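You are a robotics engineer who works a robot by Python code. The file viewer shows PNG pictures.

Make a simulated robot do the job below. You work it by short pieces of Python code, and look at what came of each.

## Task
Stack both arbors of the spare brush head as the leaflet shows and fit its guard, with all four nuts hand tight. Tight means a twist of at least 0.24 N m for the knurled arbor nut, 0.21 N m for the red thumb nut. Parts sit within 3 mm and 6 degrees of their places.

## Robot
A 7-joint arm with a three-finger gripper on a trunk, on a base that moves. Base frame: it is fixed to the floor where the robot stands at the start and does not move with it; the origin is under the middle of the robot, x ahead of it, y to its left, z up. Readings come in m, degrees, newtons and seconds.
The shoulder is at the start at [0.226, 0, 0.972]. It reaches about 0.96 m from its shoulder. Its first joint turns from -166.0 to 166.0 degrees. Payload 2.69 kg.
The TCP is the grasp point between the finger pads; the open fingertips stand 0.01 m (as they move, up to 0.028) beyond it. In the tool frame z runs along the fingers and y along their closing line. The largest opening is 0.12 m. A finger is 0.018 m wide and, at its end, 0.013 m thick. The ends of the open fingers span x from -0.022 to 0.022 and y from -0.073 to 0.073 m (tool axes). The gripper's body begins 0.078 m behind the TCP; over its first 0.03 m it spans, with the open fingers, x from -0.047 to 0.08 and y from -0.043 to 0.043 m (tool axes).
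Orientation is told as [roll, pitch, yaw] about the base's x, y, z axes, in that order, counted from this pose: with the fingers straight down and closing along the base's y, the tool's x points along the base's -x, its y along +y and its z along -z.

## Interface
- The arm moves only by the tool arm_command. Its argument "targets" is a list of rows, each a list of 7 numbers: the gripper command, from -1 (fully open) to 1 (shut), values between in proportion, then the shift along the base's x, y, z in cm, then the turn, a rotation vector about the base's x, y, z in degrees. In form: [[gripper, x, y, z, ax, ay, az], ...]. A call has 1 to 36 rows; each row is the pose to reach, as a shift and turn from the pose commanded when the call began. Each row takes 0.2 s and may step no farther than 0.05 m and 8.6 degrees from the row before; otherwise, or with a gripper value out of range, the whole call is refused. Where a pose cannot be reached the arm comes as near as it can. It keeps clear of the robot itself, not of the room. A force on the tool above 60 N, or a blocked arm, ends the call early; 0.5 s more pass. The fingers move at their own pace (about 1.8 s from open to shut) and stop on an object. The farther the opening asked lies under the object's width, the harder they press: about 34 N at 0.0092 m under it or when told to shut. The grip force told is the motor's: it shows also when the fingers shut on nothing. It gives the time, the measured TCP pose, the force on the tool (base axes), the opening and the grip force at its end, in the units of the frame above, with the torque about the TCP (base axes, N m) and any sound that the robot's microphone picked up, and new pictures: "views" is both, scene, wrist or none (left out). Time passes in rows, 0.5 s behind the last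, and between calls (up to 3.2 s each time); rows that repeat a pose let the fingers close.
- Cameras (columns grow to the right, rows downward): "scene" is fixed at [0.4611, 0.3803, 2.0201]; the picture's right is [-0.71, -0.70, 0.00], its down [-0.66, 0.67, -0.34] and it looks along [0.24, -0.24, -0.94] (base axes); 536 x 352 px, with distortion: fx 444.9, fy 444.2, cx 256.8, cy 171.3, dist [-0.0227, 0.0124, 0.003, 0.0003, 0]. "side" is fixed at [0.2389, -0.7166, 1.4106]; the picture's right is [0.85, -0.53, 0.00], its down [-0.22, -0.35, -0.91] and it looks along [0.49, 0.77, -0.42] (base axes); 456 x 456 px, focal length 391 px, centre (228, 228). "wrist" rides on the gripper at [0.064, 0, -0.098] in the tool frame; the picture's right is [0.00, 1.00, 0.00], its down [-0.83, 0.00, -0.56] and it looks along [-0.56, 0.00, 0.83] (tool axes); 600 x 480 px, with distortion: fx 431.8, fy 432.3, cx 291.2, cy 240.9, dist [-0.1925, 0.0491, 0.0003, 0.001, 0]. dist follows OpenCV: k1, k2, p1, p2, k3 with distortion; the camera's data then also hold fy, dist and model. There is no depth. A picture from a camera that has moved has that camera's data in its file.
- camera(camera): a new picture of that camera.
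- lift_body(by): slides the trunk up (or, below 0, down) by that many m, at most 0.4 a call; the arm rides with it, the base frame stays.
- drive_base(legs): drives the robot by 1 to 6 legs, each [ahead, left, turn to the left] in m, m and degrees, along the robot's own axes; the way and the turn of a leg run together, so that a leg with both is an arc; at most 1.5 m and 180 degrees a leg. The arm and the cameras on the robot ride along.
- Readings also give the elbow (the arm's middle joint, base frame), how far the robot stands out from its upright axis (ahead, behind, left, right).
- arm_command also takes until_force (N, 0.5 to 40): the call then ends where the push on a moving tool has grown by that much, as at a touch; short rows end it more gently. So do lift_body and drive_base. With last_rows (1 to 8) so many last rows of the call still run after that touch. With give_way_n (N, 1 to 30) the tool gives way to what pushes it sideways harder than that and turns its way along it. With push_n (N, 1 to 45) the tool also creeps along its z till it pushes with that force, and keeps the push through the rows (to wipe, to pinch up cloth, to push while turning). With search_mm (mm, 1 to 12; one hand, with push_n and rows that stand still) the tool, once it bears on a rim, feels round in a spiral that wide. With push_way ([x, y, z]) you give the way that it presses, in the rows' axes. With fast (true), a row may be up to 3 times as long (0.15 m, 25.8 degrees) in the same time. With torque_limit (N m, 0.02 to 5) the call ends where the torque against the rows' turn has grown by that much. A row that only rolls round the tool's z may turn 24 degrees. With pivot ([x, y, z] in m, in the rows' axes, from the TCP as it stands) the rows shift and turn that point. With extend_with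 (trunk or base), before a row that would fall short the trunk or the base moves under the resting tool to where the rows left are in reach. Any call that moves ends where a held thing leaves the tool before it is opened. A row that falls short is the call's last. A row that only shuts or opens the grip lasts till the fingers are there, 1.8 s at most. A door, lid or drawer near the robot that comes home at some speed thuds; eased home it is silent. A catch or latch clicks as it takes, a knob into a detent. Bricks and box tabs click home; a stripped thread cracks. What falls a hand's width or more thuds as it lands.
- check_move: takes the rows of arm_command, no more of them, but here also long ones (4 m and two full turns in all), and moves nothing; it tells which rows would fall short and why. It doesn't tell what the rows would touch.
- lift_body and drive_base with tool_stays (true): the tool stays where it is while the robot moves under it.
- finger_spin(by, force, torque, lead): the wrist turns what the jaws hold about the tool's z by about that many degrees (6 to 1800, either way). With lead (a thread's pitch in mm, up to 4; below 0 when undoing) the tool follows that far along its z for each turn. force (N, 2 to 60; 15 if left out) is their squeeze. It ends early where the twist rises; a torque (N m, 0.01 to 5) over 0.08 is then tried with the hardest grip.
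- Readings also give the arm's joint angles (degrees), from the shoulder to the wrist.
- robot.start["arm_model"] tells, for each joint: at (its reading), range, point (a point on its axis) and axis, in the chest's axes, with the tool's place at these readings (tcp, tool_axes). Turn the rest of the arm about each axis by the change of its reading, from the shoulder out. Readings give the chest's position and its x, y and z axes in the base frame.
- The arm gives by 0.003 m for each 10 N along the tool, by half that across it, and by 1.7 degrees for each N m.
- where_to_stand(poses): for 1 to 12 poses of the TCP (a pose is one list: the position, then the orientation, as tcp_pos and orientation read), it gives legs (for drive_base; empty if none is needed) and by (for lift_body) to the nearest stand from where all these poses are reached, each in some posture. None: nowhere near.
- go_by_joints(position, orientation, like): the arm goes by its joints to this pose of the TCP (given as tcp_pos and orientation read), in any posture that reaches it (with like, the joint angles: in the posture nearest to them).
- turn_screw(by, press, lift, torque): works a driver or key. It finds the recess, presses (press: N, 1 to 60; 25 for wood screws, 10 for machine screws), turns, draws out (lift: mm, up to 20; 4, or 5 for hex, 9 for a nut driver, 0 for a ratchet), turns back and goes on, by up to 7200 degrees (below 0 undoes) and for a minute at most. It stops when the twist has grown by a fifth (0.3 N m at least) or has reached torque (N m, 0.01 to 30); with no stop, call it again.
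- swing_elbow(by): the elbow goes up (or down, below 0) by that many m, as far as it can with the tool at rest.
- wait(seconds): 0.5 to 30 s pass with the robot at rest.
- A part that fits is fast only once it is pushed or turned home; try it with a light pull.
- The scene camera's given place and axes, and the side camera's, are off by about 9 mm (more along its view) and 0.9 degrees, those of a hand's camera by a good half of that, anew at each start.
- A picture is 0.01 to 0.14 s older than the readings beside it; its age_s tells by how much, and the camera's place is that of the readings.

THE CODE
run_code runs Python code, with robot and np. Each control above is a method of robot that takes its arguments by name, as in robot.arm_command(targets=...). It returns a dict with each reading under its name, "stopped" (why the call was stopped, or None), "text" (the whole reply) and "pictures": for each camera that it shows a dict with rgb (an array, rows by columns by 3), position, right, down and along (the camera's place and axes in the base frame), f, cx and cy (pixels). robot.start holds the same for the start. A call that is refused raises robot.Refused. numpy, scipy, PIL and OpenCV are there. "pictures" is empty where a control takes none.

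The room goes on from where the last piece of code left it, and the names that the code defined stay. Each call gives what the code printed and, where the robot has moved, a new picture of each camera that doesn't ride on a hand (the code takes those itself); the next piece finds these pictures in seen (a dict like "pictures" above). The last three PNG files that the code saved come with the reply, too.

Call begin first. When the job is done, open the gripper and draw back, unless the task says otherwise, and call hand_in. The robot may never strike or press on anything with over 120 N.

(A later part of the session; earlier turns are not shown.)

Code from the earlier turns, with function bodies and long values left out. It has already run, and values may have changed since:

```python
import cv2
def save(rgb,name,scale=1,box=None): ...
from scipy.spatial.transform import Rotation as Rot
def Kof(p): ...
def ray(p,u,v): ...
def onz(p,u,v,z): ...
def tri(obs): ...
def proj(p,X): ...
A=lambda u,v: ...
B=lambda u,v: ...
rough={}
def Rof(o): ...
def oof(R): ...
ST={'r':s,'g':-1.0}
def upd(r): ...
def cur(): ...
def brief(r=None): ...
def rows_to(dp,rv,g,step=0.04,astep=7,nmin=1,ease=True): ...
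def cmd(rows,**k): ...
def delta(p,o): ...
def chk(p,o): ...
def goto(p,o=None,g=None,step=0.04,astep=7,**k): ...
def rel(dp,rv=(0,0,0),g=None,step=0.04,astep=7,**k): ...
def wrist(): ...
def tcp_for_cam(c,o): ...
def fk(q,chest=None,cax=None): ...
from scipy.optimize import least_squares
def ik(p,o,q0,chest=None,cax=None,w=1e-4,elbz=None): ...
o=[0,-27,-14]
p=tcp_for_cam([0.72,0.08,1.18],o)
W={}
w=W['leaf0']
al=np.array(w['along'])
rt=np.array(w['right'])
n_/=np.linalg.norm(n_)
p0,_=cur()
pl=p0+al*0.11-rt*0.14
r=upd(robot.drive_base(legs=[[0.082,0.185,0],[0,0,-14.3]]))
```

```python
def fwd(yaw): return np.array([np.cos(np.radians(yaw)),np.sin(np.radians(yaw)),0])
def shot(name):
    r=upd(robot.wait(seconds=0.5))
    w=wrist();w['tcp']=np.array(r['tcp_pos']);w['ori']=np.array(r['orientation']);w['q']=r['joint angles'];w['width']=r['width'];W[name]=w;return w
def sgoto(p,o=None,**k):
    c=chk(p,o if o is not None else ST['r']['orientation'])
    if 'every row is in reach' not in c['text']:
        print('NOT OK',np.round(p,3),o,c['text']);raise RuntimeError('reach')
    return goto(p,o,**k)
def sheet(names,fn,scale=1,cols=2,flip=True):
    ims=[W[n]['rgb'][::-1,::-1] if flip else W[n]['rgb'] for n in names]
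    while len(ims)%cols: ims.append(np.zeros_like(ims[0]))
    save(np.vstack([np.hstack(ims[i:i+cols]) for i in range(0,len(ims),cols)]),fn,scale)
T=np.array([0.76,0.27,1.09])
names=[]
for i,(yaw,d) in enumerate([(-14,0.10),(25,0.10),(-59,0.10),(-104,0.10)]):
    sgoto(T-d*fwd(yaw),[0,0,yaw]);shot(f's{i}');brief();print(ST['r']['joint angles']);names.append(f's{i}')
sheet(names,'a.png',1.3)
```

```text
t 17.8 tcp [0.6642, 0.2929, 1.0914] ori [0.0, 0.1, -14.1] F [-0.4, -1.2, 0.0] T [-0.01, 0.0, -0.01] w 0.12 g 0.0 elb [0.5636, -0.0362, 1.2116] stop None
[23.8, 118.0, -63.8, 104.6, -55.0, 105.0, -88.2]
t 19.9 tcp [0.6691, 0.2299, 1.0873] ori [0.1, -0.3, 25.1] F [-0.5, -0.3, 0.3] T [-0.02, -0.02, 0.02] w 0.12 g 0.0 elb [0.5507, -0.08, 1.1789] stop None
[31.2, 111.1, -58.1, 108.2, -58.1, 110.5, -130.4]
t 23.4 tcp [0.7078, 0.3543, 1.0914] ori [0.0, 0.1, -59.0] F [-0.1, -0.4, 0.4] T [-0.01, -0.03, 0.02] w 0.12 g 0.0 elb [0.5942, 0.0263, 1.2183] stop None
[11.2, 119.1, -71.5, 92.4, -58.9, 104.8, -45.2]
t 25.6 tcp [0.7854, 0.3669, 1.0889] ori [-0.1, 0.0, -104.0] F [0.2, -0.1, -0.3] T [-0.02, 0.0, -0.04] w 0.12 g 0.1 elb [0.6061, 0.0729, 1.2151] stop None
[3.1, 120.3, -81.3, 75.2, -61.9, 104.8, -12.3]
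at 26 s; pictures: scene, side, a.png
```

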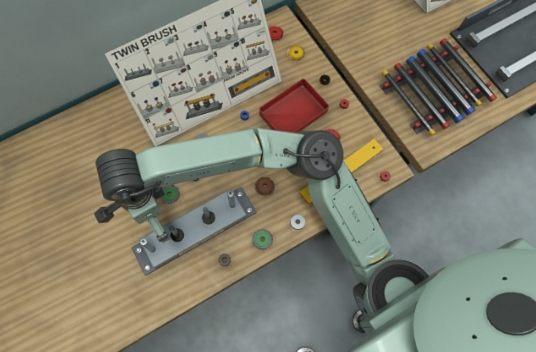

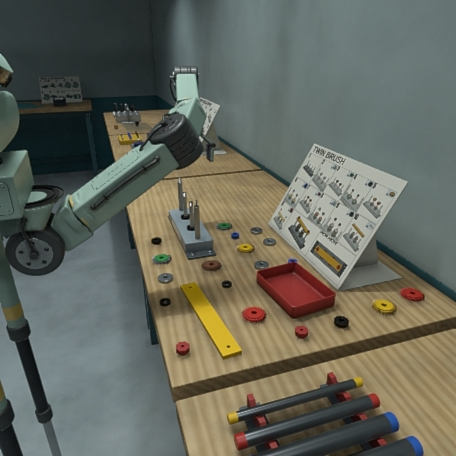

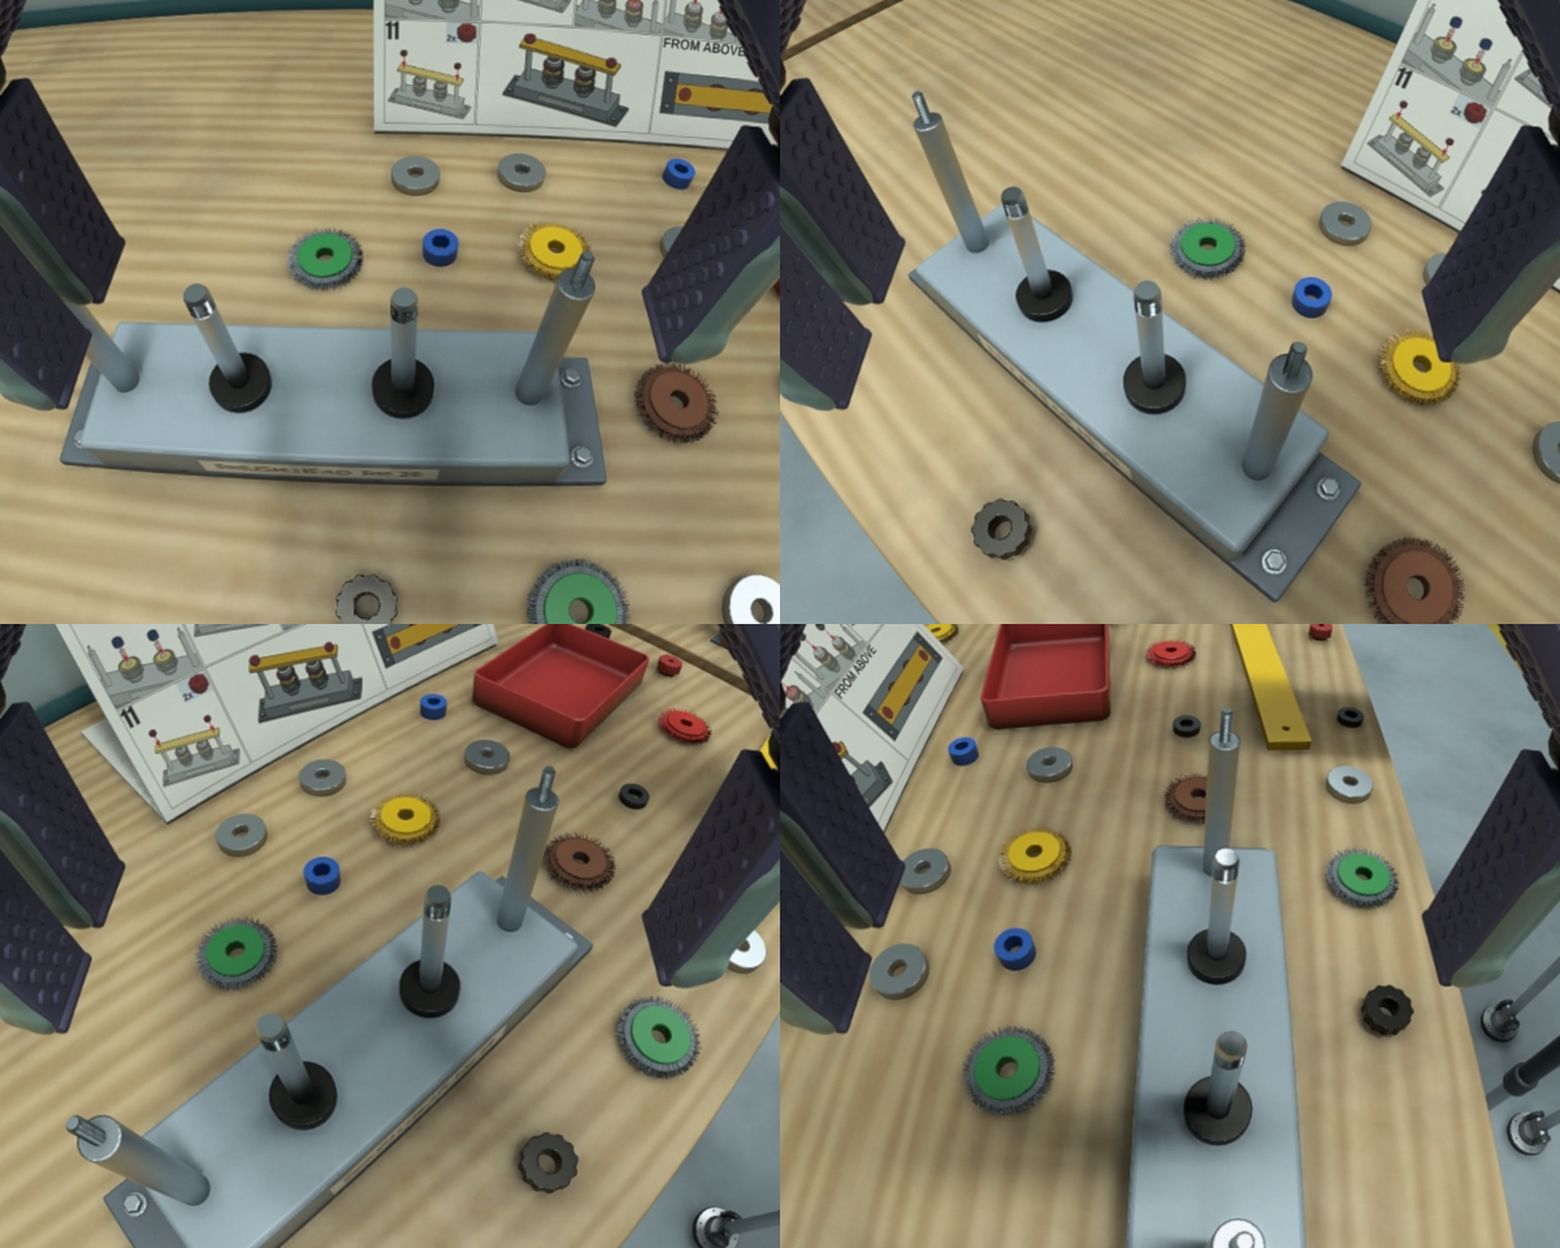

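```python
names=[]
for i,(yaw,d) in enumerate([(-149,0.10),(-194,0.09),(-239,0.10),(-275,0.10)]):
    sgoto(T-d*fwd(yaw),[0,0,yaw]);shot(f's{i+4}');brief();print(ST['r']['joint angles']);names.append(f's{i+4}')
sheet(names,'a.png',1.3)
```

```text
t 28.1 tcp [0.8439, 0.3216, 1.0919] ori [0.2, -0.3, -148.8] F [0.3, 0.8, -0.2] T [0.02, -0.03, 0.0] w 0.12 g 0.0 elb [0.6088, 0.0729, 1.2127] stop None
[2.7, 119.9, -85.7, 63.9, -64.1, 106.3, 20.5]
t 30.3 tcp [0.847, 0.2489, 1.0887] ori [-0.2, 0.5, 166.0] F [-0.6, 0.2, 0.0] T [0.0, -0.02, -0.02] w 0.12 g 0.0 elb [0.5892, 0.0211, 1.2163] stop None
[13.6, 120.9, -84.6, 69.9, -62.4, 104.2, 60.9]
t 32.6 tcp [0.8125, 0.184, 1.088] ori [0.1, 0.1, 121.0] F [-0.8, -1.2, 0.0] T [0.03, 0.02, 0.02] w 0.12 g 0.0 elb [0.5529, -0.0453, 1.216] stop None
[26.9, 120.4, -78.5, 81.0, -60.8, 104.6, 105.6]
t 34.6 tcp [0.7514, 0.1699, 1.0925] ori [-0.2, -0.2, 85.1] F [-0.8, 0.4, -1.4] T [-0.02, -0.01, 0.0] w 0.12 g 0.2 elb [0.5161, -0.0902, 1.2208] stop None
[36.8, 119.8, -70.6, 94.6, -57.6, 104.2, 147.8]
at 35 s; pictures: scene, side, a.png
```

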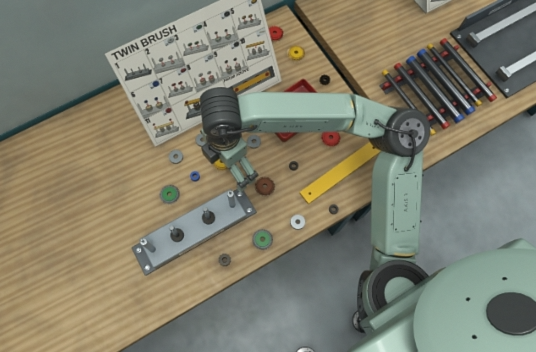

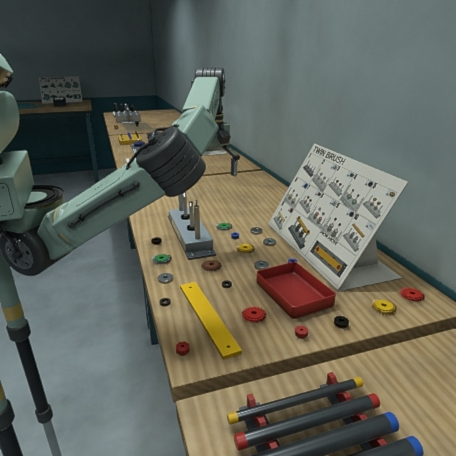

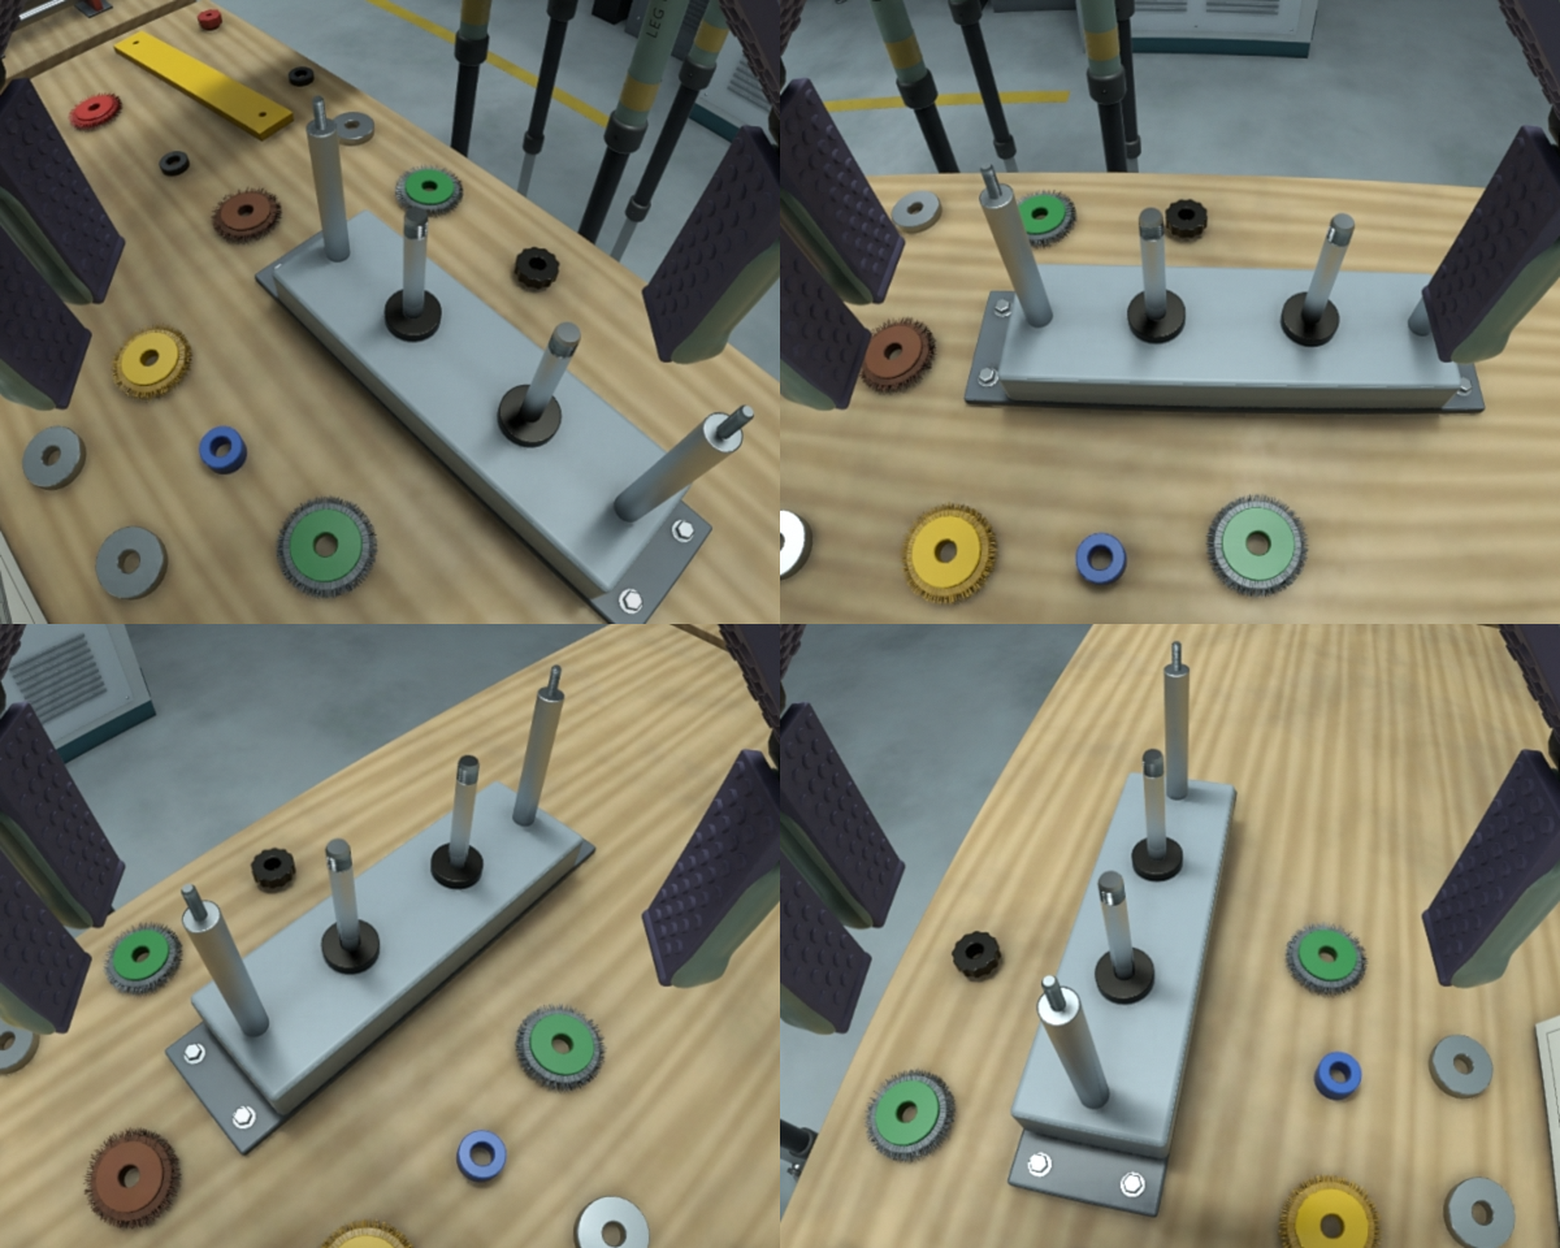

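```python
man={
's0':(0,0,dict(greenA=(325,254),blueA=(440,241),yelA=(556,246),w1=(415,171),w2=(521,169),blueB=(679,168),brown=(679,399),greenB=(581,607),nutA=(366,604),w4=(761,607),arbL=(196,294),arbR=(404,298),postR=(587,257),bRF=(582,456),bRB=(571,377))),
's1':(1,0,dict(greenA=(1208,242),blueA=(1312,291),yelA=(1422,363),w1=(1346,219),brown=(1416,586),nutA=(1000,526),arbL=(1013,195),arbR=(1147,292),postR=(1299,347),postL=(918,95),bRF=(1274,561),bRB=(1329,488))),
's2':(0,1,dict(greenA=(235,949),blueA=(321,869),yelA=(406,814),w1=(240,831),w2=(322,773),w3=(487,753),blueB=(433,702),brown=(581,857),greenB=(660,1033),nutA=(550,1160),arbL=(272,1025),arbR=(438,894),postR=(549,771),postL=(74,1124),blk1=(634,793),redA=(686,723),bLB=(134,1203))),
's3':(1,1,dict(greenA=(1007,1067),blueA=(1014,943),yelA=(1033,850),w1=(897,968),w2=(923,867),w3=(1049,761),blueB=(962,746),greenB=(1363,873),nutA=(1388,1009),w4=(1350,781),arbL=(1231,1044),arbR=(1227,857),postR=(1227,712),blk1=(1186,722),blk2=(1351,714),redA=(1171,650))),
's4':(0,0,dict(greenA=(325,544),blueA=(221,446),yelA=(150,357),w1=(128,560),w2=(51,456),brown=(245,210),greenB=(429,185),nutA=(537,264),w4=(352,124),arbL=(567,333),arbR=(416,215),postR=(319,100),postL=(747,411),blk1=(174,159),blk2=(301,73),redA=(94,106),bLB=(631,600))),
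's5':(1,0,dict(greenA=(1258,543),blueA=(1100,557),yelA=(945,550),brown=(893,350),greenB=(1040,212),nutA=(1186,213),w4=(915,207),arbL=(1343,222),arbR=(1151,217),postR=(987,169),bRF=(1002,308),bRB=(988,376))),
's6':(0,1,dict(greenA=(562,1043),blueA=(482,1153),brown=(130,1175),greenB=(141,953),nutA=(272,864),arbL=(468,763),arbR=(338,847),postR=(189,889),postL=(556,668),bRF=(193,1052),bRB=(243,1116),w1=(614,1234))),
's7':(1,1,dict(greenA=(1327,953),blueA=(1340,1072),yelA=(1332,1225),w1=(1463,1063),w2=(1482,1213),greenB=(906,1111),nutA=(976,952),arbL=(1152,757),arbR=(1111,881),postR=(1049,981),postL=(1176,645),bRF=(1039,1164),bRB=(1132,1184)))}
OBS=[]
for n,(c,r_,d) in man.items():
    for k,(x,y) in d.items():
        OBS.append((n,k,599-((x-c*780+.5)/1.3-.5),479-((y-r_*624+.5)/1.3-.5)))
# nominal mount from the pictures
for n in man:
    w=W[n];Rt=Rof(w['ori']);C=np.stack([w['right'],w['down'],w['along']],1)
    print(n,(Rt.T@(w['position']-w['tcp'])).round(4),Rot.from_matrix(Rt.T@C).as_euler('xyz',degrees=True).round(2))
```

```text
s0 [ 0.0633 -0.0005 -0.0982] [-3.377e+01  7.000e-02  8.969e+01]
s1 [ 0.0647 -0.0004 -0.0979] [-33.81   0.1   89.71]
s2 [ 0.0641 -0.0013 -0.0983] [-33.73   0.11  89.72]
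s3 [ 0.0633 -0.0012 -0.0993] [-3.374e+01 -7.000e-02  8.965e+01]
s4 [ 0.0635  0.0005 -0.098 ] [-33.68  -0.17  89.77]
s5 [ 0.0656 -0.0014 -0.0997] [-33.78   0.13  89.76]
s6 [ 0.0654  0.     -0.0995] [-3.378e+01 -3.000e-02  8.974e+01]
s7 [ 0.0639 -0.     -0.0983] [-33.8    0.21  89.88]
at 35 s; pictures: none, as the robot has not moved
```

```python
def Cof(w):
    C=np.stack([w['right'],w['down'],w['along']],1);u_,_,vt=np.linalg.svd(C);return u_@vt
KW=Kof(W['s0']);DW=np.array(W['s0']['dist'],float)
def pj(C,c,X):
    x=(np.atleast_2d(X)-c)@C
    a=x[:,0]/x[:,2];b=x[:,1]/x[:,2];r2=a*a+b*b
    k=1+DW[0]*r2+DW[1]*r2*r2
    ad=a*k+2*DW[2]*a*b+DW[3]*(r2+2*a*a);bd=b*k+DW[2]*(r2+2*b*b)+2*DW[3]*a*b
    return np.stack([KW[0,0]*ad+KW[0,2],KW[1,1]*bd+KW[1,2]],1)
rv2m=lambda v:Rot.from_rotvec(v).as_matrix()
CT0=Rot.from_euler('xyz',[-33.76,0.04,89.74],degrees=True).as_matrix();cT0=np.array([0.0642,-0.0005,-0.0986])
def base_pose(w,mode):
    if mode=='cam': return Cof(w),np.array(w['position'])
    if mode=='tcp':
        Rt=Rof(w['ori']);return Rt@CT0,w['tcp']+Rt@cT0
def ba(mode,sp=0.001,sr=0.003):
    keys=sorted({o[1] for o in OBS});views=sorted({o[0] for o in OBS})
    X0=np.array([tri([(W[n],u,v) for n,k2,u,v in OBS if k2==k])[0] for k in keys])
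    BP={n:base_pose(W[n],mode) for n in views}
    def unpack(x): return x[:6],x[6:6+6*len(views)].reshape(-1,6),x[6+6*len(views):].reshape(-1,3)
    def f(x):
        m,dv,X=unpack(x);e=[]
        for i,n in enumerate(views):
            C,c=BP[n];c=c+C@m[:3]+dv[i,:3];C=rv2m(dv[i,3:])@C@rv2m(m[3:])
            ob=[o for o in OBS if o[0]==n]
            e.append(((pj(C,c,X[[keys.index(o[1]) for o in ob]])-np.array([o[2:] for o in ob]))/0.6).ravel())
        e.append((dv[:,:3]/sp).ravel());e.append((dv[:,3:]/sr).ravel());e.append(m/np.array([.006]*3+[.012]*3))
        return np.concatenate(e)
    r=least_squares(f,np.r_[np.zeros(6+6*len(views)),X0.ravel()],x_scale=0.001,loss='soft_l1')
    m,dv,X=unpack(r.x)
    print(mode,'cost',r.cost,'rms px',0.6*np.sqrt(np.mean(r.fun[:2*len(OBS)]**2)),'mount',(m[:3]*1000).round(2),np.degrees(m[3:]).round(2))
    print(np.c_[dv[:,:3]*1000,np.degrees(dv[:,3:])].round(2))
    return m,dict(zip(views,dv)),dict(zip(keys,X))
m1,dv1,X1=ba('cam');m2,dv2,X2=ba('tcp')
for k in X1: print(k,X1[k].round(4),X2[k].round(4))
```

```text
cam cost 38.49403959048426 rms px 0.3687436523432907 mount [-4.28  1.34  0.28] [-0.35 -0.27  0.06]
[[-0.31  0.15 -0.22  0.02 -0.01 -0.03]
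 [ 0.15 -0.75  1.51 -0.07 -0.03 -0.01]
 [ 0.21  0.05 -0.56  0.01  0.06 -0.01]
 [ 0.24 -0.03 -0.34 -0.01 -0.05  0.01]
 [ 0.56  0.41  0.79  0.01 -0.    0.03]
 [-1.26 -0.32 -0.58 -0.01 -0.1   0.  ]
 [-0.16  0.94  0.3   0.05  0.09  0.03]
 [ 0.17 -0.34 -0.22  0.07  0.02 -0.02]]
tcp cost 38.62834784011272 rms px 0.3673538141422492 mount [-4.63 -0.66 -0.51] [-0.36 -0.22 -0.  ]
[[ 0.46  0.32 -0.69  0.02 -0.04  0.01]
 [-0.26 -0.48  0.83 -0.05 -0.03  0.03]
 [-0.17  0.07 -1.09  0.01  0.04 -0.01]
 [-0.4  -0.22 -0.02 -0.03  0.05  0.06]
 [ 0.41 -0.21  0.05  0.15 -0.    0.01]
 [ 0.09  0.25  0.35 -0.08 -0.09 -0.04]
 [ 0.09  0.08  1.09  0.04  0.04  0.04]
 [-0.19  0.15 -0.48  0.09  0.18 -0.13]]
arbL [0.7572 0.355  0.9983] [0.7571 0.3564 0.9951]
arbR [0.7335 0.2688 0.9986] [0.7332 0.269  0.9955]
bLB [0.8099 0.45   0.8811] [0.8104 0.4525 0.8763]
bRB [0.73   0.1604 0.8804] [0.7299 0.159  0.8758]
bRF [0.6801 0.1741 0.8805] [0.6793 0.1728 0.8758]
blk1 [0.6824 0.0013 0.8816] [ 0.6818 -0.0025  0.8772]
blk2 [0.5221 0.0168 0.8806] [0.5189 0.0126 0.8757]
blueA [0.853  0.2109 0.8849] [0.8544 0.2104 0.8805]
blueB [ 0.8864 -0.014   0.8852] [ 0.8884 -0.0172  0.8811]
brown [0.697  0.0978 0.8809] [0.6965 0.0957 0.8764]
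greenA [0.8652 0.2936 0.8807] [0.8666 0.2942 0.8762]
greenB [0.6014 0.207  0.8823] [0.5994 0.2061 0.8776]
nutA [0.6327 0.3129 0.8848] [0.631  0.3135 0.8801]
postL [0.7755 0.4227 1.0284] [0.7756 0.425  1.0256]
postR [0.715  0.2019 1.0283] [0.7146 0.2011 1.0256]
redA [ 0.6642 -0.1378  0.8809] [ 0.6634 -0.1436  0.8765]
w1 [0.9343 0.2078 0.8799] [0.9367 0.2074 0.8754]
w2 [0.9186 0.1206 0.8787] [0.921  0.119  0.8744]
w3 [0.8112 0.0235 0.8799] [0.8123 0.0204 0.8756]
w4 [0.5676 0.1094 0.882 ] [0.5654 0.1072 0.8774]
yelA [0.8322 0.128  0.8811] [0.8334 0.1264 0.8767]
at 35 s; pictures: none, as the robot has not moved
```

```python
names=[]
plan=[([0.76,0.10,1.06],-194),([0.76,-0.10,1.05],-194),([0.66,0.08,1.0],-104),([0.80,0.08,1.0],-104),([0.84,-0.10,1.0],-104),([0.62,-0.05,1.0],-104)]
sgoto([0.76,0.10,1.09],[0,0,-235])
for i,(pp_,yaw) in enumerate(plan):
    sgoto(pp_,[0,0,yaw]);shot(f't{i}');brief();print(ST['r']['joint angles']);names.append(f't{i}')
sheet(names[:4],'a.png',1.3);sheet(names[4:],'b.png',1.3)
```

```text
t 38.4 tcp [0.7588, 0.1009, 1.0583] ori [0.1, 0.0, 166.0] F [0.5, -0.2, -0.6] T [0.02, -0.01, -0.01] w 0.12 g 0.2 elb [0.5179, -0.1275, 1.1614] stop None
[41.7, 109.1, -66.7, 97.0, -67.0, 109.4, 62.8]
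t 40.6 tcp [0.7578, -0.1005, 1.0495] ori [0.2, 0.0, 166.0] F [0.2, -0.1, -0.5] T [0.01, -0.01, 0.01] w 0.12 g 0.1 elb [0.427, -0.1801, 1.1608] stop None
[59.0, 109.2, -71.8, 86.7, -71.0, 108.3, 33.4]
t 44.2 tcp [0.6609, 0.0823, 1.0005] ori [-0.1, -0.2, -104.2] F [0.7, 0.1, -0.2] T [-0.01, -0.01, 0.0] w 0.12 g 0.0 elb [0.4257, -0.181, 1.1544] stop None
[58.6, 107.6, -65.6, 120.6, -62.1, 100.9, -21.7]
t 45.9 tcp [0.8022, 0.0801, 1.0008] ori [-0.1, 0.3, -104.0] F [0.0, -0.8, -0.5] T [0.0, 0.01, -0.03] w 0.12 g 0.0 elb [0.5204, -0.1313, 1.1484] stop None
[41.5, 108.1, -76.3, 93.6, -70.5, 101.8, -34.1]
t 48.3 tcp [0.8395, -0.1023, 0.9994] ori [-0.1, 0.1, -103.8] F [0.6, 0.5, 0.1] T [-0.02, 0.03, 0.0] w 0.12 g 0.1 elb [0.4957, -0.1533, 1.1375] stop None
[46.9, 106.0, -79.2, 72.4, -77.4, 104.8, -61.9]
t 50.6 tcp [0.6204, -0.0477, 1.0004] ori [0.3, -0.5, -103.9] F [-0.4, -1.0, 0.3] T [-0.01, -0.01, 0.02] w 0.12 g 0.1 elb [0.306, -0.2088, 1.1529] stop None
[79.9, 107.2, -65.6, 120.6, -62.9, 101.0, -43.7]
at 51 s; pictures: scene, side, a.png, b.png
```

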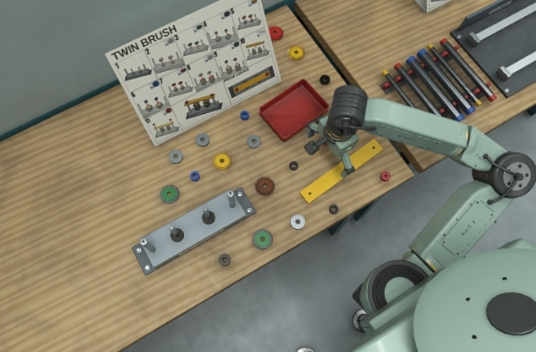

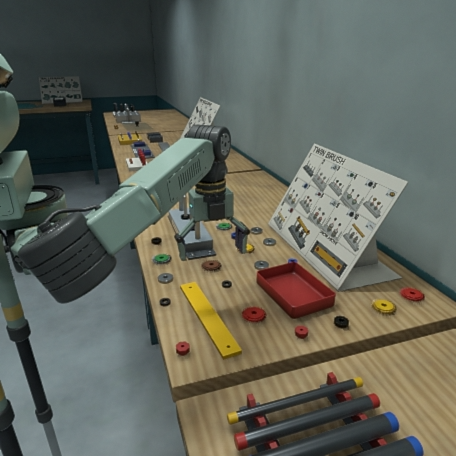

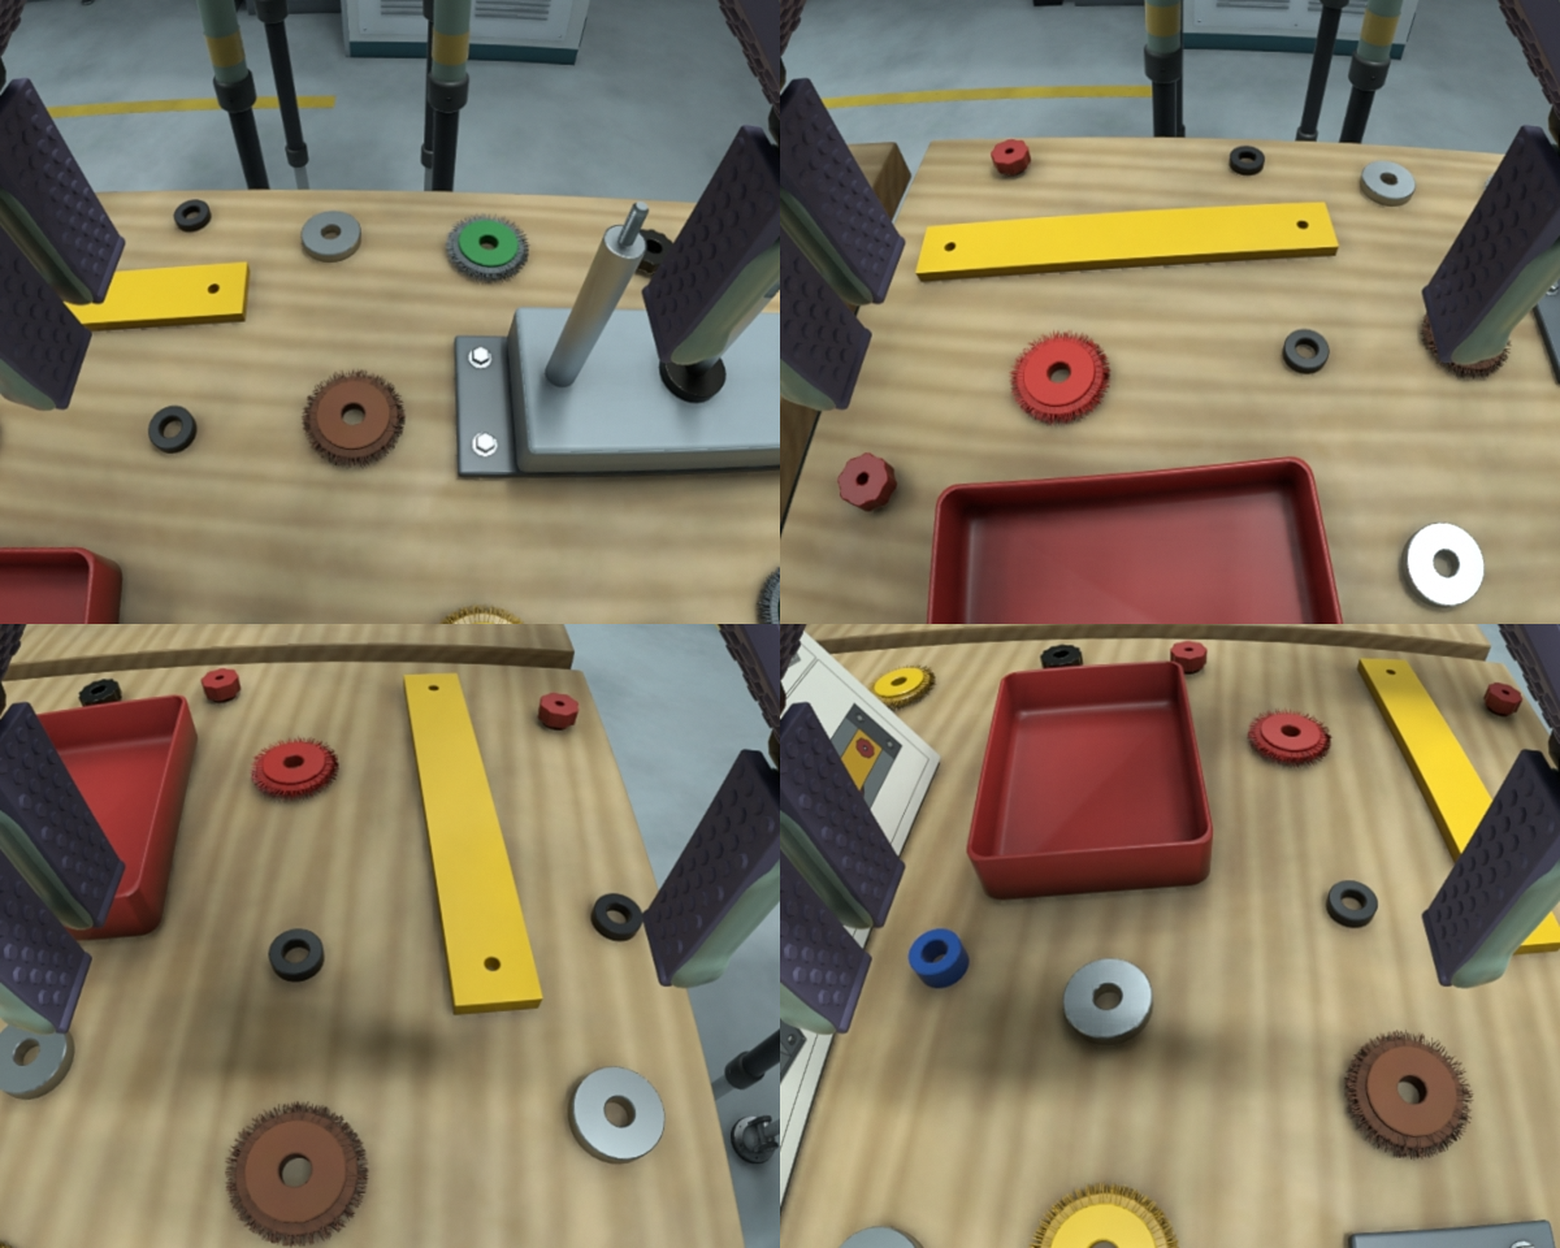

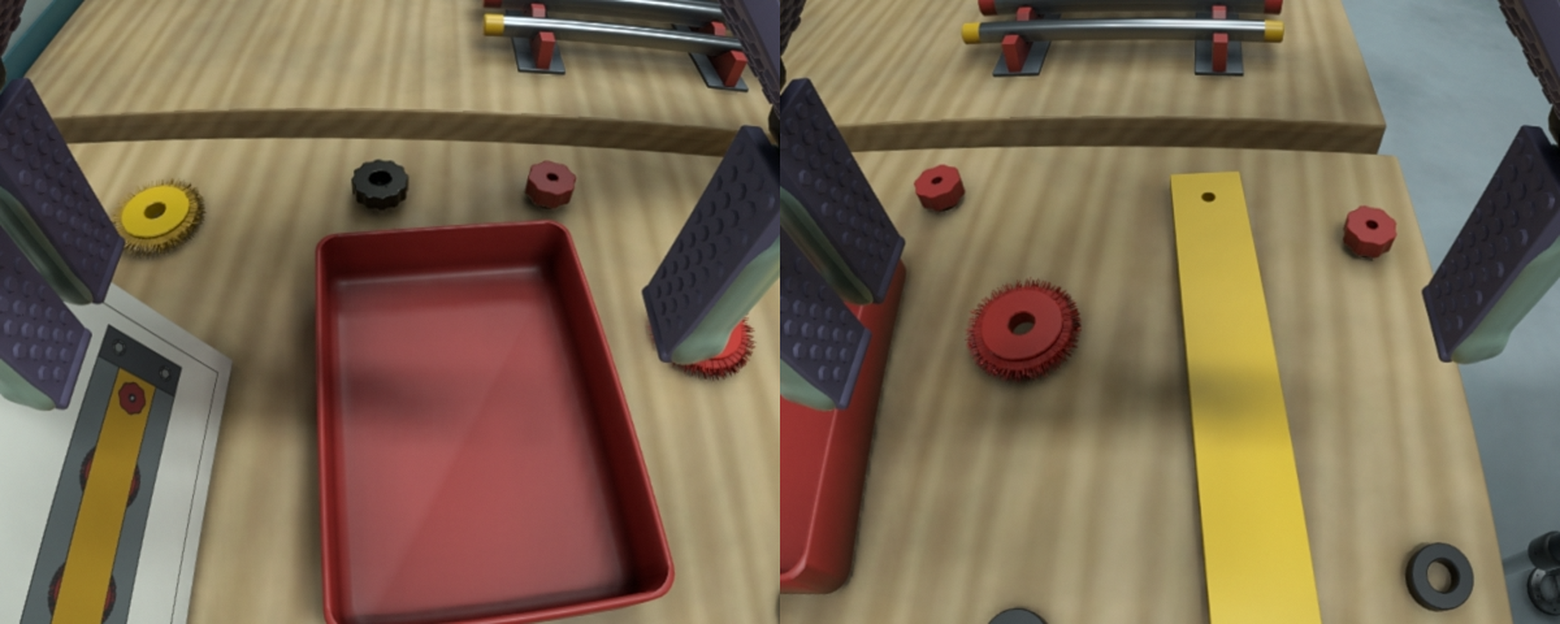

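```python
man2={
't0':(0,0,dict(blk2=(192,212),w4=(331,231),greenB=(488,241),postR=(640,207),gL=(213,288),blk1=(172,426),brown=(353,413),bRF=(481,355),bRB=(484,444))),
't1':(1,0,dict(tn2=(1009,150),blk2=(1247,156),w4=(1388,178),gL=(1302,225),gR=(950,246),redA=(1058,371),blk1=(1306,348),tn1=(862,478),w3=(1446,563))),
't2':(0,1,dict(nutB=(99,688),tn1=(220,678),gR=(433,688),tn2=(560,704),redA=(293,761),blk1=(296,951),gL=(492,963),blk2=(618,913),w4=(619,1111),brown=(295,1170),w3=(26,1052))),
't3':(1,1,dict(yelB=(899,681),nutB=(1061,653),tn1=(1189,650),gR=(1391,672),tn2=(1505,693),redA=(1291,731),blk1=(1353,900),blueB=(934,950),w3=(1108,996),brown=(1411,1089))),
't4':(0,0,dict(yelB=(154,210),nutB=(380,177),tn1=(552,176))),
't5':(1,0,dict(tn1=(937,180),gR=(1208,197),tn2=(1372,224),redA=(1021,322),blk2=(1442,575)))}
for n,(c,r_,d) in man2.items():
    for k,(x,y) in d.items():
        OBS.append((n,k,599-((x-c*780+.5)/1.3-.5),479-((y-r_*624+.5)/1.3-.5)))
# d0 (scale 2)
for k,(x,y) in dict(redB=(748,213),yelB=(822,292),nutB=(944,424),blueB=(457,480),w2=(186,541),w3=(440,633),yelA=(207,686),redA=(925,740),blk1=(625,867),brown=(372,945),gR=(1183,875),blueA=(26,713),bRB=(192,934)).items():
    OBS.append(('d0',k,599-((x+.5)/2-.5),479-((y+.5)/2-.5)))
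for k,(x,y) in dict(redB=(921,655),yelB=(1037,824)).items():
    OBS.append(('leaf2',k,599-((x+.5)/2-.5),479-((y+.5)/2-.5)))
def base_pose(w,mode='avg'):
    C,c=Cof(w),np.array(w['position'])
    if mode=='cam' or 'tcp' not in w: return C,c
    Rt=Rof(w['ori']);C2,c2=Rt@CT0,w['tcp']+Rt@cT0
    if mode=='tcp': return C2,c2
    return Rot.from_matrix([C,C2]).mean().as_matrix(),(c+c2)/2
m1,dv1,X1=ba('cam',0.0007,0.0015);m2,dv2,X2=ba('tcp',0.0007,0.0015);m3,dv3,X3=ba('avg',0.0006,0.0012)
for k in X1: print(k,X1[k].round(4),X2[k].round(4),X3[k].round(4))
```

```text
cam cost 65.02025748412899 rms px 0.36817334077783886 mount [-6.08 -4.52  7.11] [-0.37  0.09 -0.49]
[[ 0.21  0.1  -0.62 -0.   -0.01 -0.02]
 [ 0.24  0.16 -0.03  0.01 -0.01  0.01]
 [-0.33  0.09  0.14 -0.01  0.   -0.02]
 [ 0.23 -1.01  1.54 -0.05 -0.04  0.  ]
 [ 0.02 -0.04 -0.35  0.01  0.03 -0.02]
 [ 0.22  0.01 -0.08 -0.01 -0.06  0.02]
 [ 0.52  0.49  0.99  0.01 -0.02  0.04]
 [-0.92 -0.32 -0.48 -0.01 -0.04  0.03]
 [-0.19  0.97  0.58  0.03  0.05  0.02]
 [ 0.23 -0.19 -0.01  0.03 -0.01 -0.  ]
 [ 0.23 -0.13 -0.16 -0.06  0.02 -0.03]
 [-0.31 -0.44 -0.04 -0.03  0.    0.02]
 [-0.23  0.33 -0.71  0.05  0.01 -0.06]
 [-0.21  0.03  0.17  0.    0.13  0.04]
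 [-0.49 -0.3   0.07 -0.02  0.01 -0.05]
 [ 0.47  0.22 -0.04  0.02 -0.01  0.03]]
tcp cost 67.46408416290123 rms px 0.37107407567559886 mount [-6.27 -3.43  5.82] [-0.39  0.08 -0.46]
[[ 0.1   0.38 -0.51  0.02  0.   -0.02]
 [ 0.27  0.22 -0.05  0.02 -0.01  0.02]
 [ 0.33  0.49 -0.32  0.01 -0.03  0.02]
 [-0.3  -0.58  0.79 -0.04 -0.02  0.03]
 [-0.19  0.13 -0.96  0.02  0.02 -0.01]
 [-0.3  -0.17  0.16 -0.02  0.01  0.06]
 [ 0.43 -0.11  0.06  0.12 -0.04  0.03]
 [ 0.41 -0.08  0.28 -0.06 -0.06  0.  ]
 [ 0.   -0.04  1.25  0.02  0.01  0.05]
 [-0.34  0.2  -0.36  0.05  0.14 -0.08]
 [ 0.81  0.21  0.1  -0.05 -0.   -0.05]
 [-0.04  0.27 -0.18  0.01 -0.03 -0.03]
 [ 0.17 -0.23  0.27 -0.03  0.   -0.02]
 [-0.29 -0.59  0.2  -0.04  0.13  0.04]
 [-0.13  0.11  0.09 -0.   -0.01 -0.03]
 [-1.05 -0.35 -0.57  0.01  0.06  0.  ]]
avg cost 64.08376316820448 rms px 0.3723022360943515 mount [-6.2  -4.16  6.77] [-0.38  0.09 -0.48]
[[ 0.15  0.21 -0.5   0.01 -0.   -0.01]
 [ 0.21  0.19 -0.05  0.01 -0.01  0.01]
 [ 0.01  0.23 -0.08  0.   -0.01  0.  ]
 [ 0.01 -0.85  1.09 -0.04 -0.03  0.01]
 [-0.1   0.02 -0.65  0.01  0.02 -0.01]
 [ 0.02 -0.1   0.05 -0.02 -0.02  0.03]
 [ 0.5   0.23  0.42  0.05 -0.03  0.03]
 [-0.13 -0.27 -0.13 -0.02 -0.03  0.02]
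 [-0.12  0.4   0.88  0.03  0.02  0.02]
 [-0.11  0.03 -0.19  0.03  0.05 -0.04]
 [ 0.53  0.01 -0.04 -0.04  0.   -0.03]
 [-0.07 -0.07 -0.08 -0.01 -0.01 -0.01]
 [-0.01  0.06 -0.16  0.01  0.   -0.03]
 [-0.25 -0.25  0.25 -0.02  0.11  0.03]
 [-0.26 -0.09  0.11 -0.01  0.   -0.03]
 [-0.18 -0.04 -0.23  0.01  0.02  0.01]]
arbL [0.7562 0.3555 0.9883] [0.7564 0.3557 0.9898] [0.7563 0.3555 0.9887]
arbR [0.7334 0.2685 0.9886] [0.7335 0.2687 0.9901] [0.7335 0.2685 0.989 ]
bLB [0.8082 0.4517 0.8704] [0.8084 0.4516 0.8719] [0.8083 0.4516 0.8708]
bRB [0.7313 0.1593 0.8697] [0.7313 0.1595 0.8712] [0.7313 0.1594 0.8701]
bRF [0.6808 0.1726 0.8702] [0.6808 0.1728 0.8717] [0.6809 0.1726 0.8706]
blk1 [ 0.6844 -0.0038  0.8685] [ 0.6843 -0.0035  0.8702] [ 0.6844 -0.0036  0.869 ]
blk2 [0.5233 0.0114 0.8692] [0.5235 0.0122 0.8711] [0.5235 0.0118 0.8699]
blueA [0.8544 0.2115 0.8743] [0.8544 0.2117 0.8761] [0.8544 0.2116 0.8749]
blueB [ 0.8917 -0.0166  0.8734] [ 0.8915 -0.0166  0.8753] [ 0.8917 -0.0166  0.874 ]
brown [0.6988 0.0958 0.8701] [0.6988 0.0961 0.8717] [0.6988 0.0959 0.8706]
gL [0.5973 0.0253 0.8712] [0.5972 0.0257 0.8728] [0.5973 0.0255 0.8717]
gR [ 0.5617 -0.2012  0.8711] [ 0.5614 -0.2008  0.8731] [ 0.5617 -0.2011  0.8718]
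greenA [0.8657 0.2949 0.87  ] [0.8657 0.2949 0.8718] [0.8657 0.2949 0.8706]
greenB [0.601  0.2046 0.8714] [0.6011 0.2048 0.8729] [0.6011 0.2046 0.8718]
nutA [0.6314 0.3117 0.874 ] [0.6315 0.3119 0.8754] [0.6315 0.3117 0.8744]
nutB [ 0.8056 -0.2687  0.8755] [ 0.8051 -0.2683  0.8777] [ 0.8055 -0.2685  0.8763]
postL [0.7738 0.4238 1.0186] [0.774 0.424 1.02 ] [0.7739 0.4239 1.0189]
postR [0.7155 0.2008 1.0186] [0.7156 0.2011 1.0201] [0.7156 0.2009 1.019 ]
redA [ 0.6685 -0.1411  0.8709] [ 0.6684 -0.1407  0.873 ] [ 0.6686 -0.1409  0.8717]
redB [ 1.0338 -0.2887  0.8676] [ 1.0311 -0.2869  0.8713] [ 1.0325 -0.2877  0.8693]
tn1 [ 0.711  -0.2476  0.8766] [ 0.7107 -0.2474  0.8787] [ 0.711  -0.2474  0.8774]
tn2 [ 0.4835 -0.1574  0.8768] [ 0.4831 -0.1569  0.8787] [ 0.4834 -0.1572  0.8774]
w1 [0.9362 0.2094 0.8692] [0.9361 0.2094 0.871 ] [0.9362 0.2094 0.8698]
w2 [0.9213 0.1217 0.8685] [0.9212 0.1219 0.8705] [0.9213 0.1218 0.8693]
w3 [0.8144 0.0228 0.8696] [0.8143 0.0229 0.8713] [0.8144 0.0229 0.8702]
w4 [0.5676 0.1053 0.8705] [0.5677 0.1057 0.8721] [0.5677 0.1054 0.871 ]
yelA [0.8344 0.1279 0.8705] [0.8343 0.1281 0.8723] [0.8344 0.128  0.8711]
yelB [ 0.9341 -0.2803  0.87  ] [ 0.9329 -0.2795  0.8725] [ 0.9336 -0.2798  0.871 ]
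at 51 s; pictures: none, as the robot has not moved
```

```python
MNT=m3.copy();P=dict(X3);DV=dict(dv3)
def campose(w,name=None):
    if 'C' in w: return w['C'],w['c']
    C,c=base_pose(w);c=c+C@MNT[:3]
    if name in DV: return rv2m(DV[name][3:])@C@rv2m(MNT[3:]),c+DV[name][:3]
    return C@rv2m(MNT[3:]),c
def wray(C,c,u,v):
    x=cv2.undistortPointsIter(np.array([[[u,v]]],float),KW,DW,None,None,(cv2.TERM_CRITERIA_COUNT|cv2.TERM_CRITERIA_EPS,50,1e-9))[0,0]
    return C@np.array([x[0],x[1],1.])
def wonz(C,c,u,v,z):
    d=wray(C,c,u,v);return c+d*(z-c[2])/d[2]
def rect(w,C,c,X,half=0.03,res=0.0002,ex=(0,-1,0),ey=(-1,0,0)):
    n=int(round(2*half/res));g=(np.arange(n)-(n-1)/2)*res
    a,b=np.meshgrid(g,g)
    Q=np.array(X)+a.reshape(-1,1)*np.array(ex)+b.reshape(-1,1)*np.array(ey)
    uv=pj(C,c,Q).astype(np.float32).reshape(n,n,2)
    return cv2.remap(np.ascontiguousarray(w['rgb']),uv[...,0],uv[...,1],cv2.INTER_CUBIC)
def ticks(im,res=0.0002,rad=()):
    im=im.copy();n=im.shape[0];c=(n-1)/2
    for k in range(-8,9):
        x=int(round(c+k*0.005/res))
        if 0<=x<n:
            cv2.line(im,(x,int(c)-3),(x,int(c)+3),(255,0,255),1);cv2.line(im,(int(c)-3,x),(int(c)+3,x),(255,0,255),1)
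    for r_ in rad: cv2.circle(im,(int(c*16),int(c*16)),int(r_/res*16),(0,255,255),1,cv2.LINE_AA,4)
    return im
def grid(ims,fn,cols=4,scale=1):
    ims=list(ims)
    while len(ims)%cols: ims.append(np.zeros_like(ims[0]))
    save(np.vstack([np.hstack(ims[i:i+cols]) for i in range(0,len(ims),cols)]),fn,scale)
ims=[]
for n,k in [('t2','w4'),('t3','w3'),('s5','greenA'),('s5','yelA'),('t5','redA'),('t5','blk2'),('t2','blk1'),('s5','blueA'),('t3','blueB'),('s1','nutA'),('t4','nutB'),('t1','tn1'),('t5','tn2'),('t2','gL'),('s2','arbL'),('s7','postR')]:
    C,c=campose(W[n],n);im=ticks(rect(W[n],C,c,P[k],0.03,0.00016),0.00016);cv2.putText(im,k,(5,20),0,0.7,(0,0,0),2);ims.append(im)
grid(ims,'a.png')
```

```text
at 51 s; pictures: a.png
```

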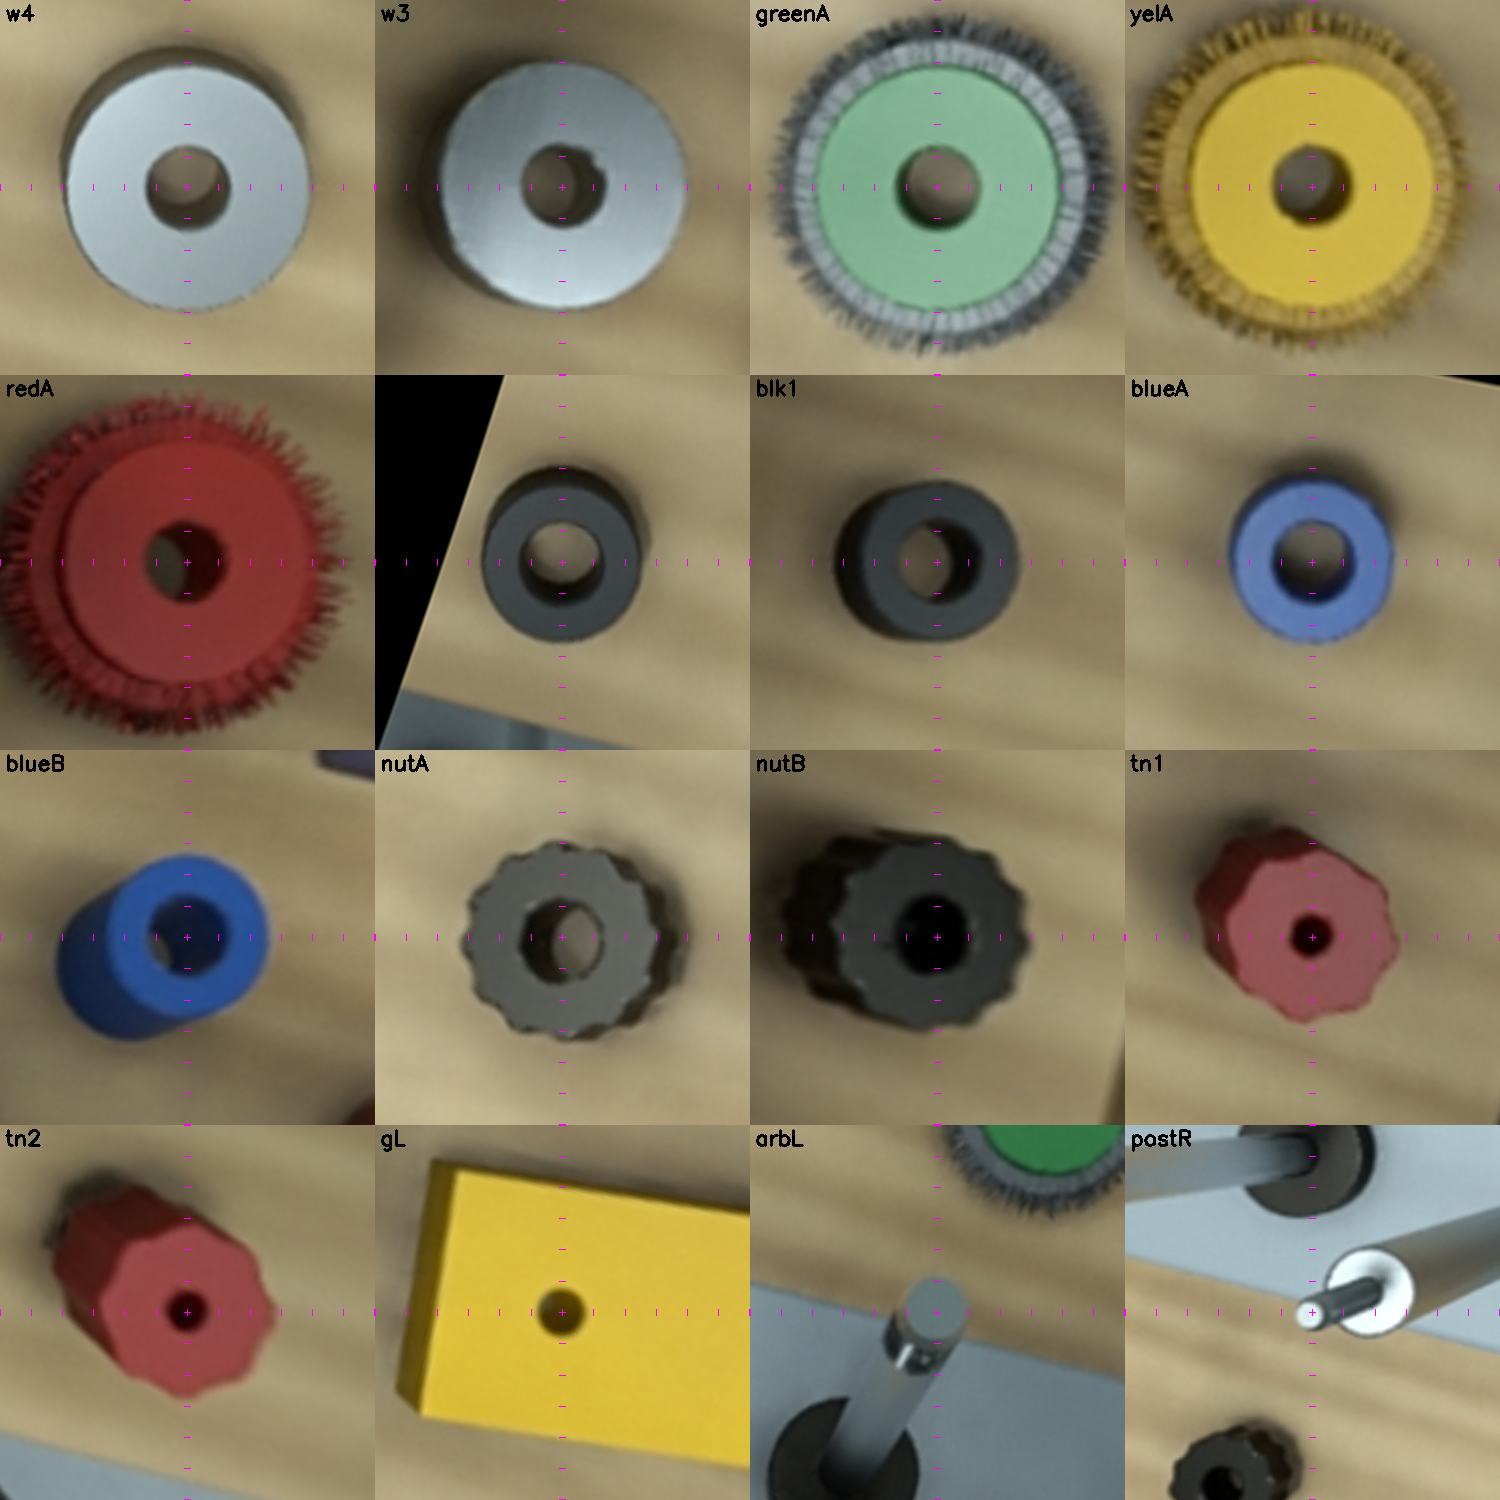

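```python
def gw(width): return float(np.clip(1-width/0.06,-1,1))
def grip(width=None,g=None):
    g=gw(width) if g is None else g
    return cmd([[g,0,0,0,0,0,0]])
def down(dist,f=3,step=0.001,**k):
    n=int(np.ceil(dist/step));n=min(n,36)
    return cmd([[ST['g'],0,0,-dist*100*(i+1)/n,0,0,0] for i in range(n)],until_force=f,**k)
sgoto([0.755,0.045,0.99],[0,0,-104]);grip(0.04)
sgoto([0.755,0.045,0.92],[0,0,-14]);shot('g40');brief()
r=down(0.05,3,0.0015);print(r['text'])
r=upd(robot.wait(seconds=1));brief()
shot('g40t');sheet(['g40','g40t'],'a.png',1.3)
```

```text
t 57.7 tcp [0.7554, 0.045, 0.9209] ori [0.0, 0.1, -14.1] F [-0.8, 0.4, 0.0] T [-0.02, -0.03, 0.01] w 0.0398 g 0.1 elb [0.4754, -0.1799, 1.0973] stop None
time_s: 63.0
tcp_pos: [0.7561, 0.0445, 0.8871]
orientation: [0.0, 0.1, -14.2]
force: [-0.4, 0.0, -0.7]
wrist_torque: [-0.01, 0.01, 0.0]
width: 0.0398
grip_force: 0.1
joint angles: [51.8, 97.1, -81.0, 109.5, -80.2, 96.1, -121.6]
elbow: [0.4756, -0.1794, 1.0815]
joints allow a turn about the tool's z of: [300.0, -50.0]
trunk travel left (down, up): [-0.607, 0.006]
robot x, y, heading: [0.0794, 0.1916, -14.5]
stands out: [0.739, 0.306, 0.306, 0.324]
chest position: [0.2038, 0.1568, 1.0306]
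chest axes: [[0.9684, -0.2494, 0.0], [0.2494, 0.9684, 0.0], [0.0, 0.0, 1.0]]
stopped in row 24: the force on the tool changed by as much as was asked; the commanded pose now lies on the row's line, as far along as the tool got
t 64.0 tcp [0.7561, 0.0445, 0.8871] ori [0.0, 0.1, -14.2] F [-0.3, 0.3, 0.7] T [0.01, -0.03, 0.02] w 0.0398 g 0.2 elb [0.4756, -0.1794, 1.0815] stop None
at 64 s; pictures: scene, side, a.png
```

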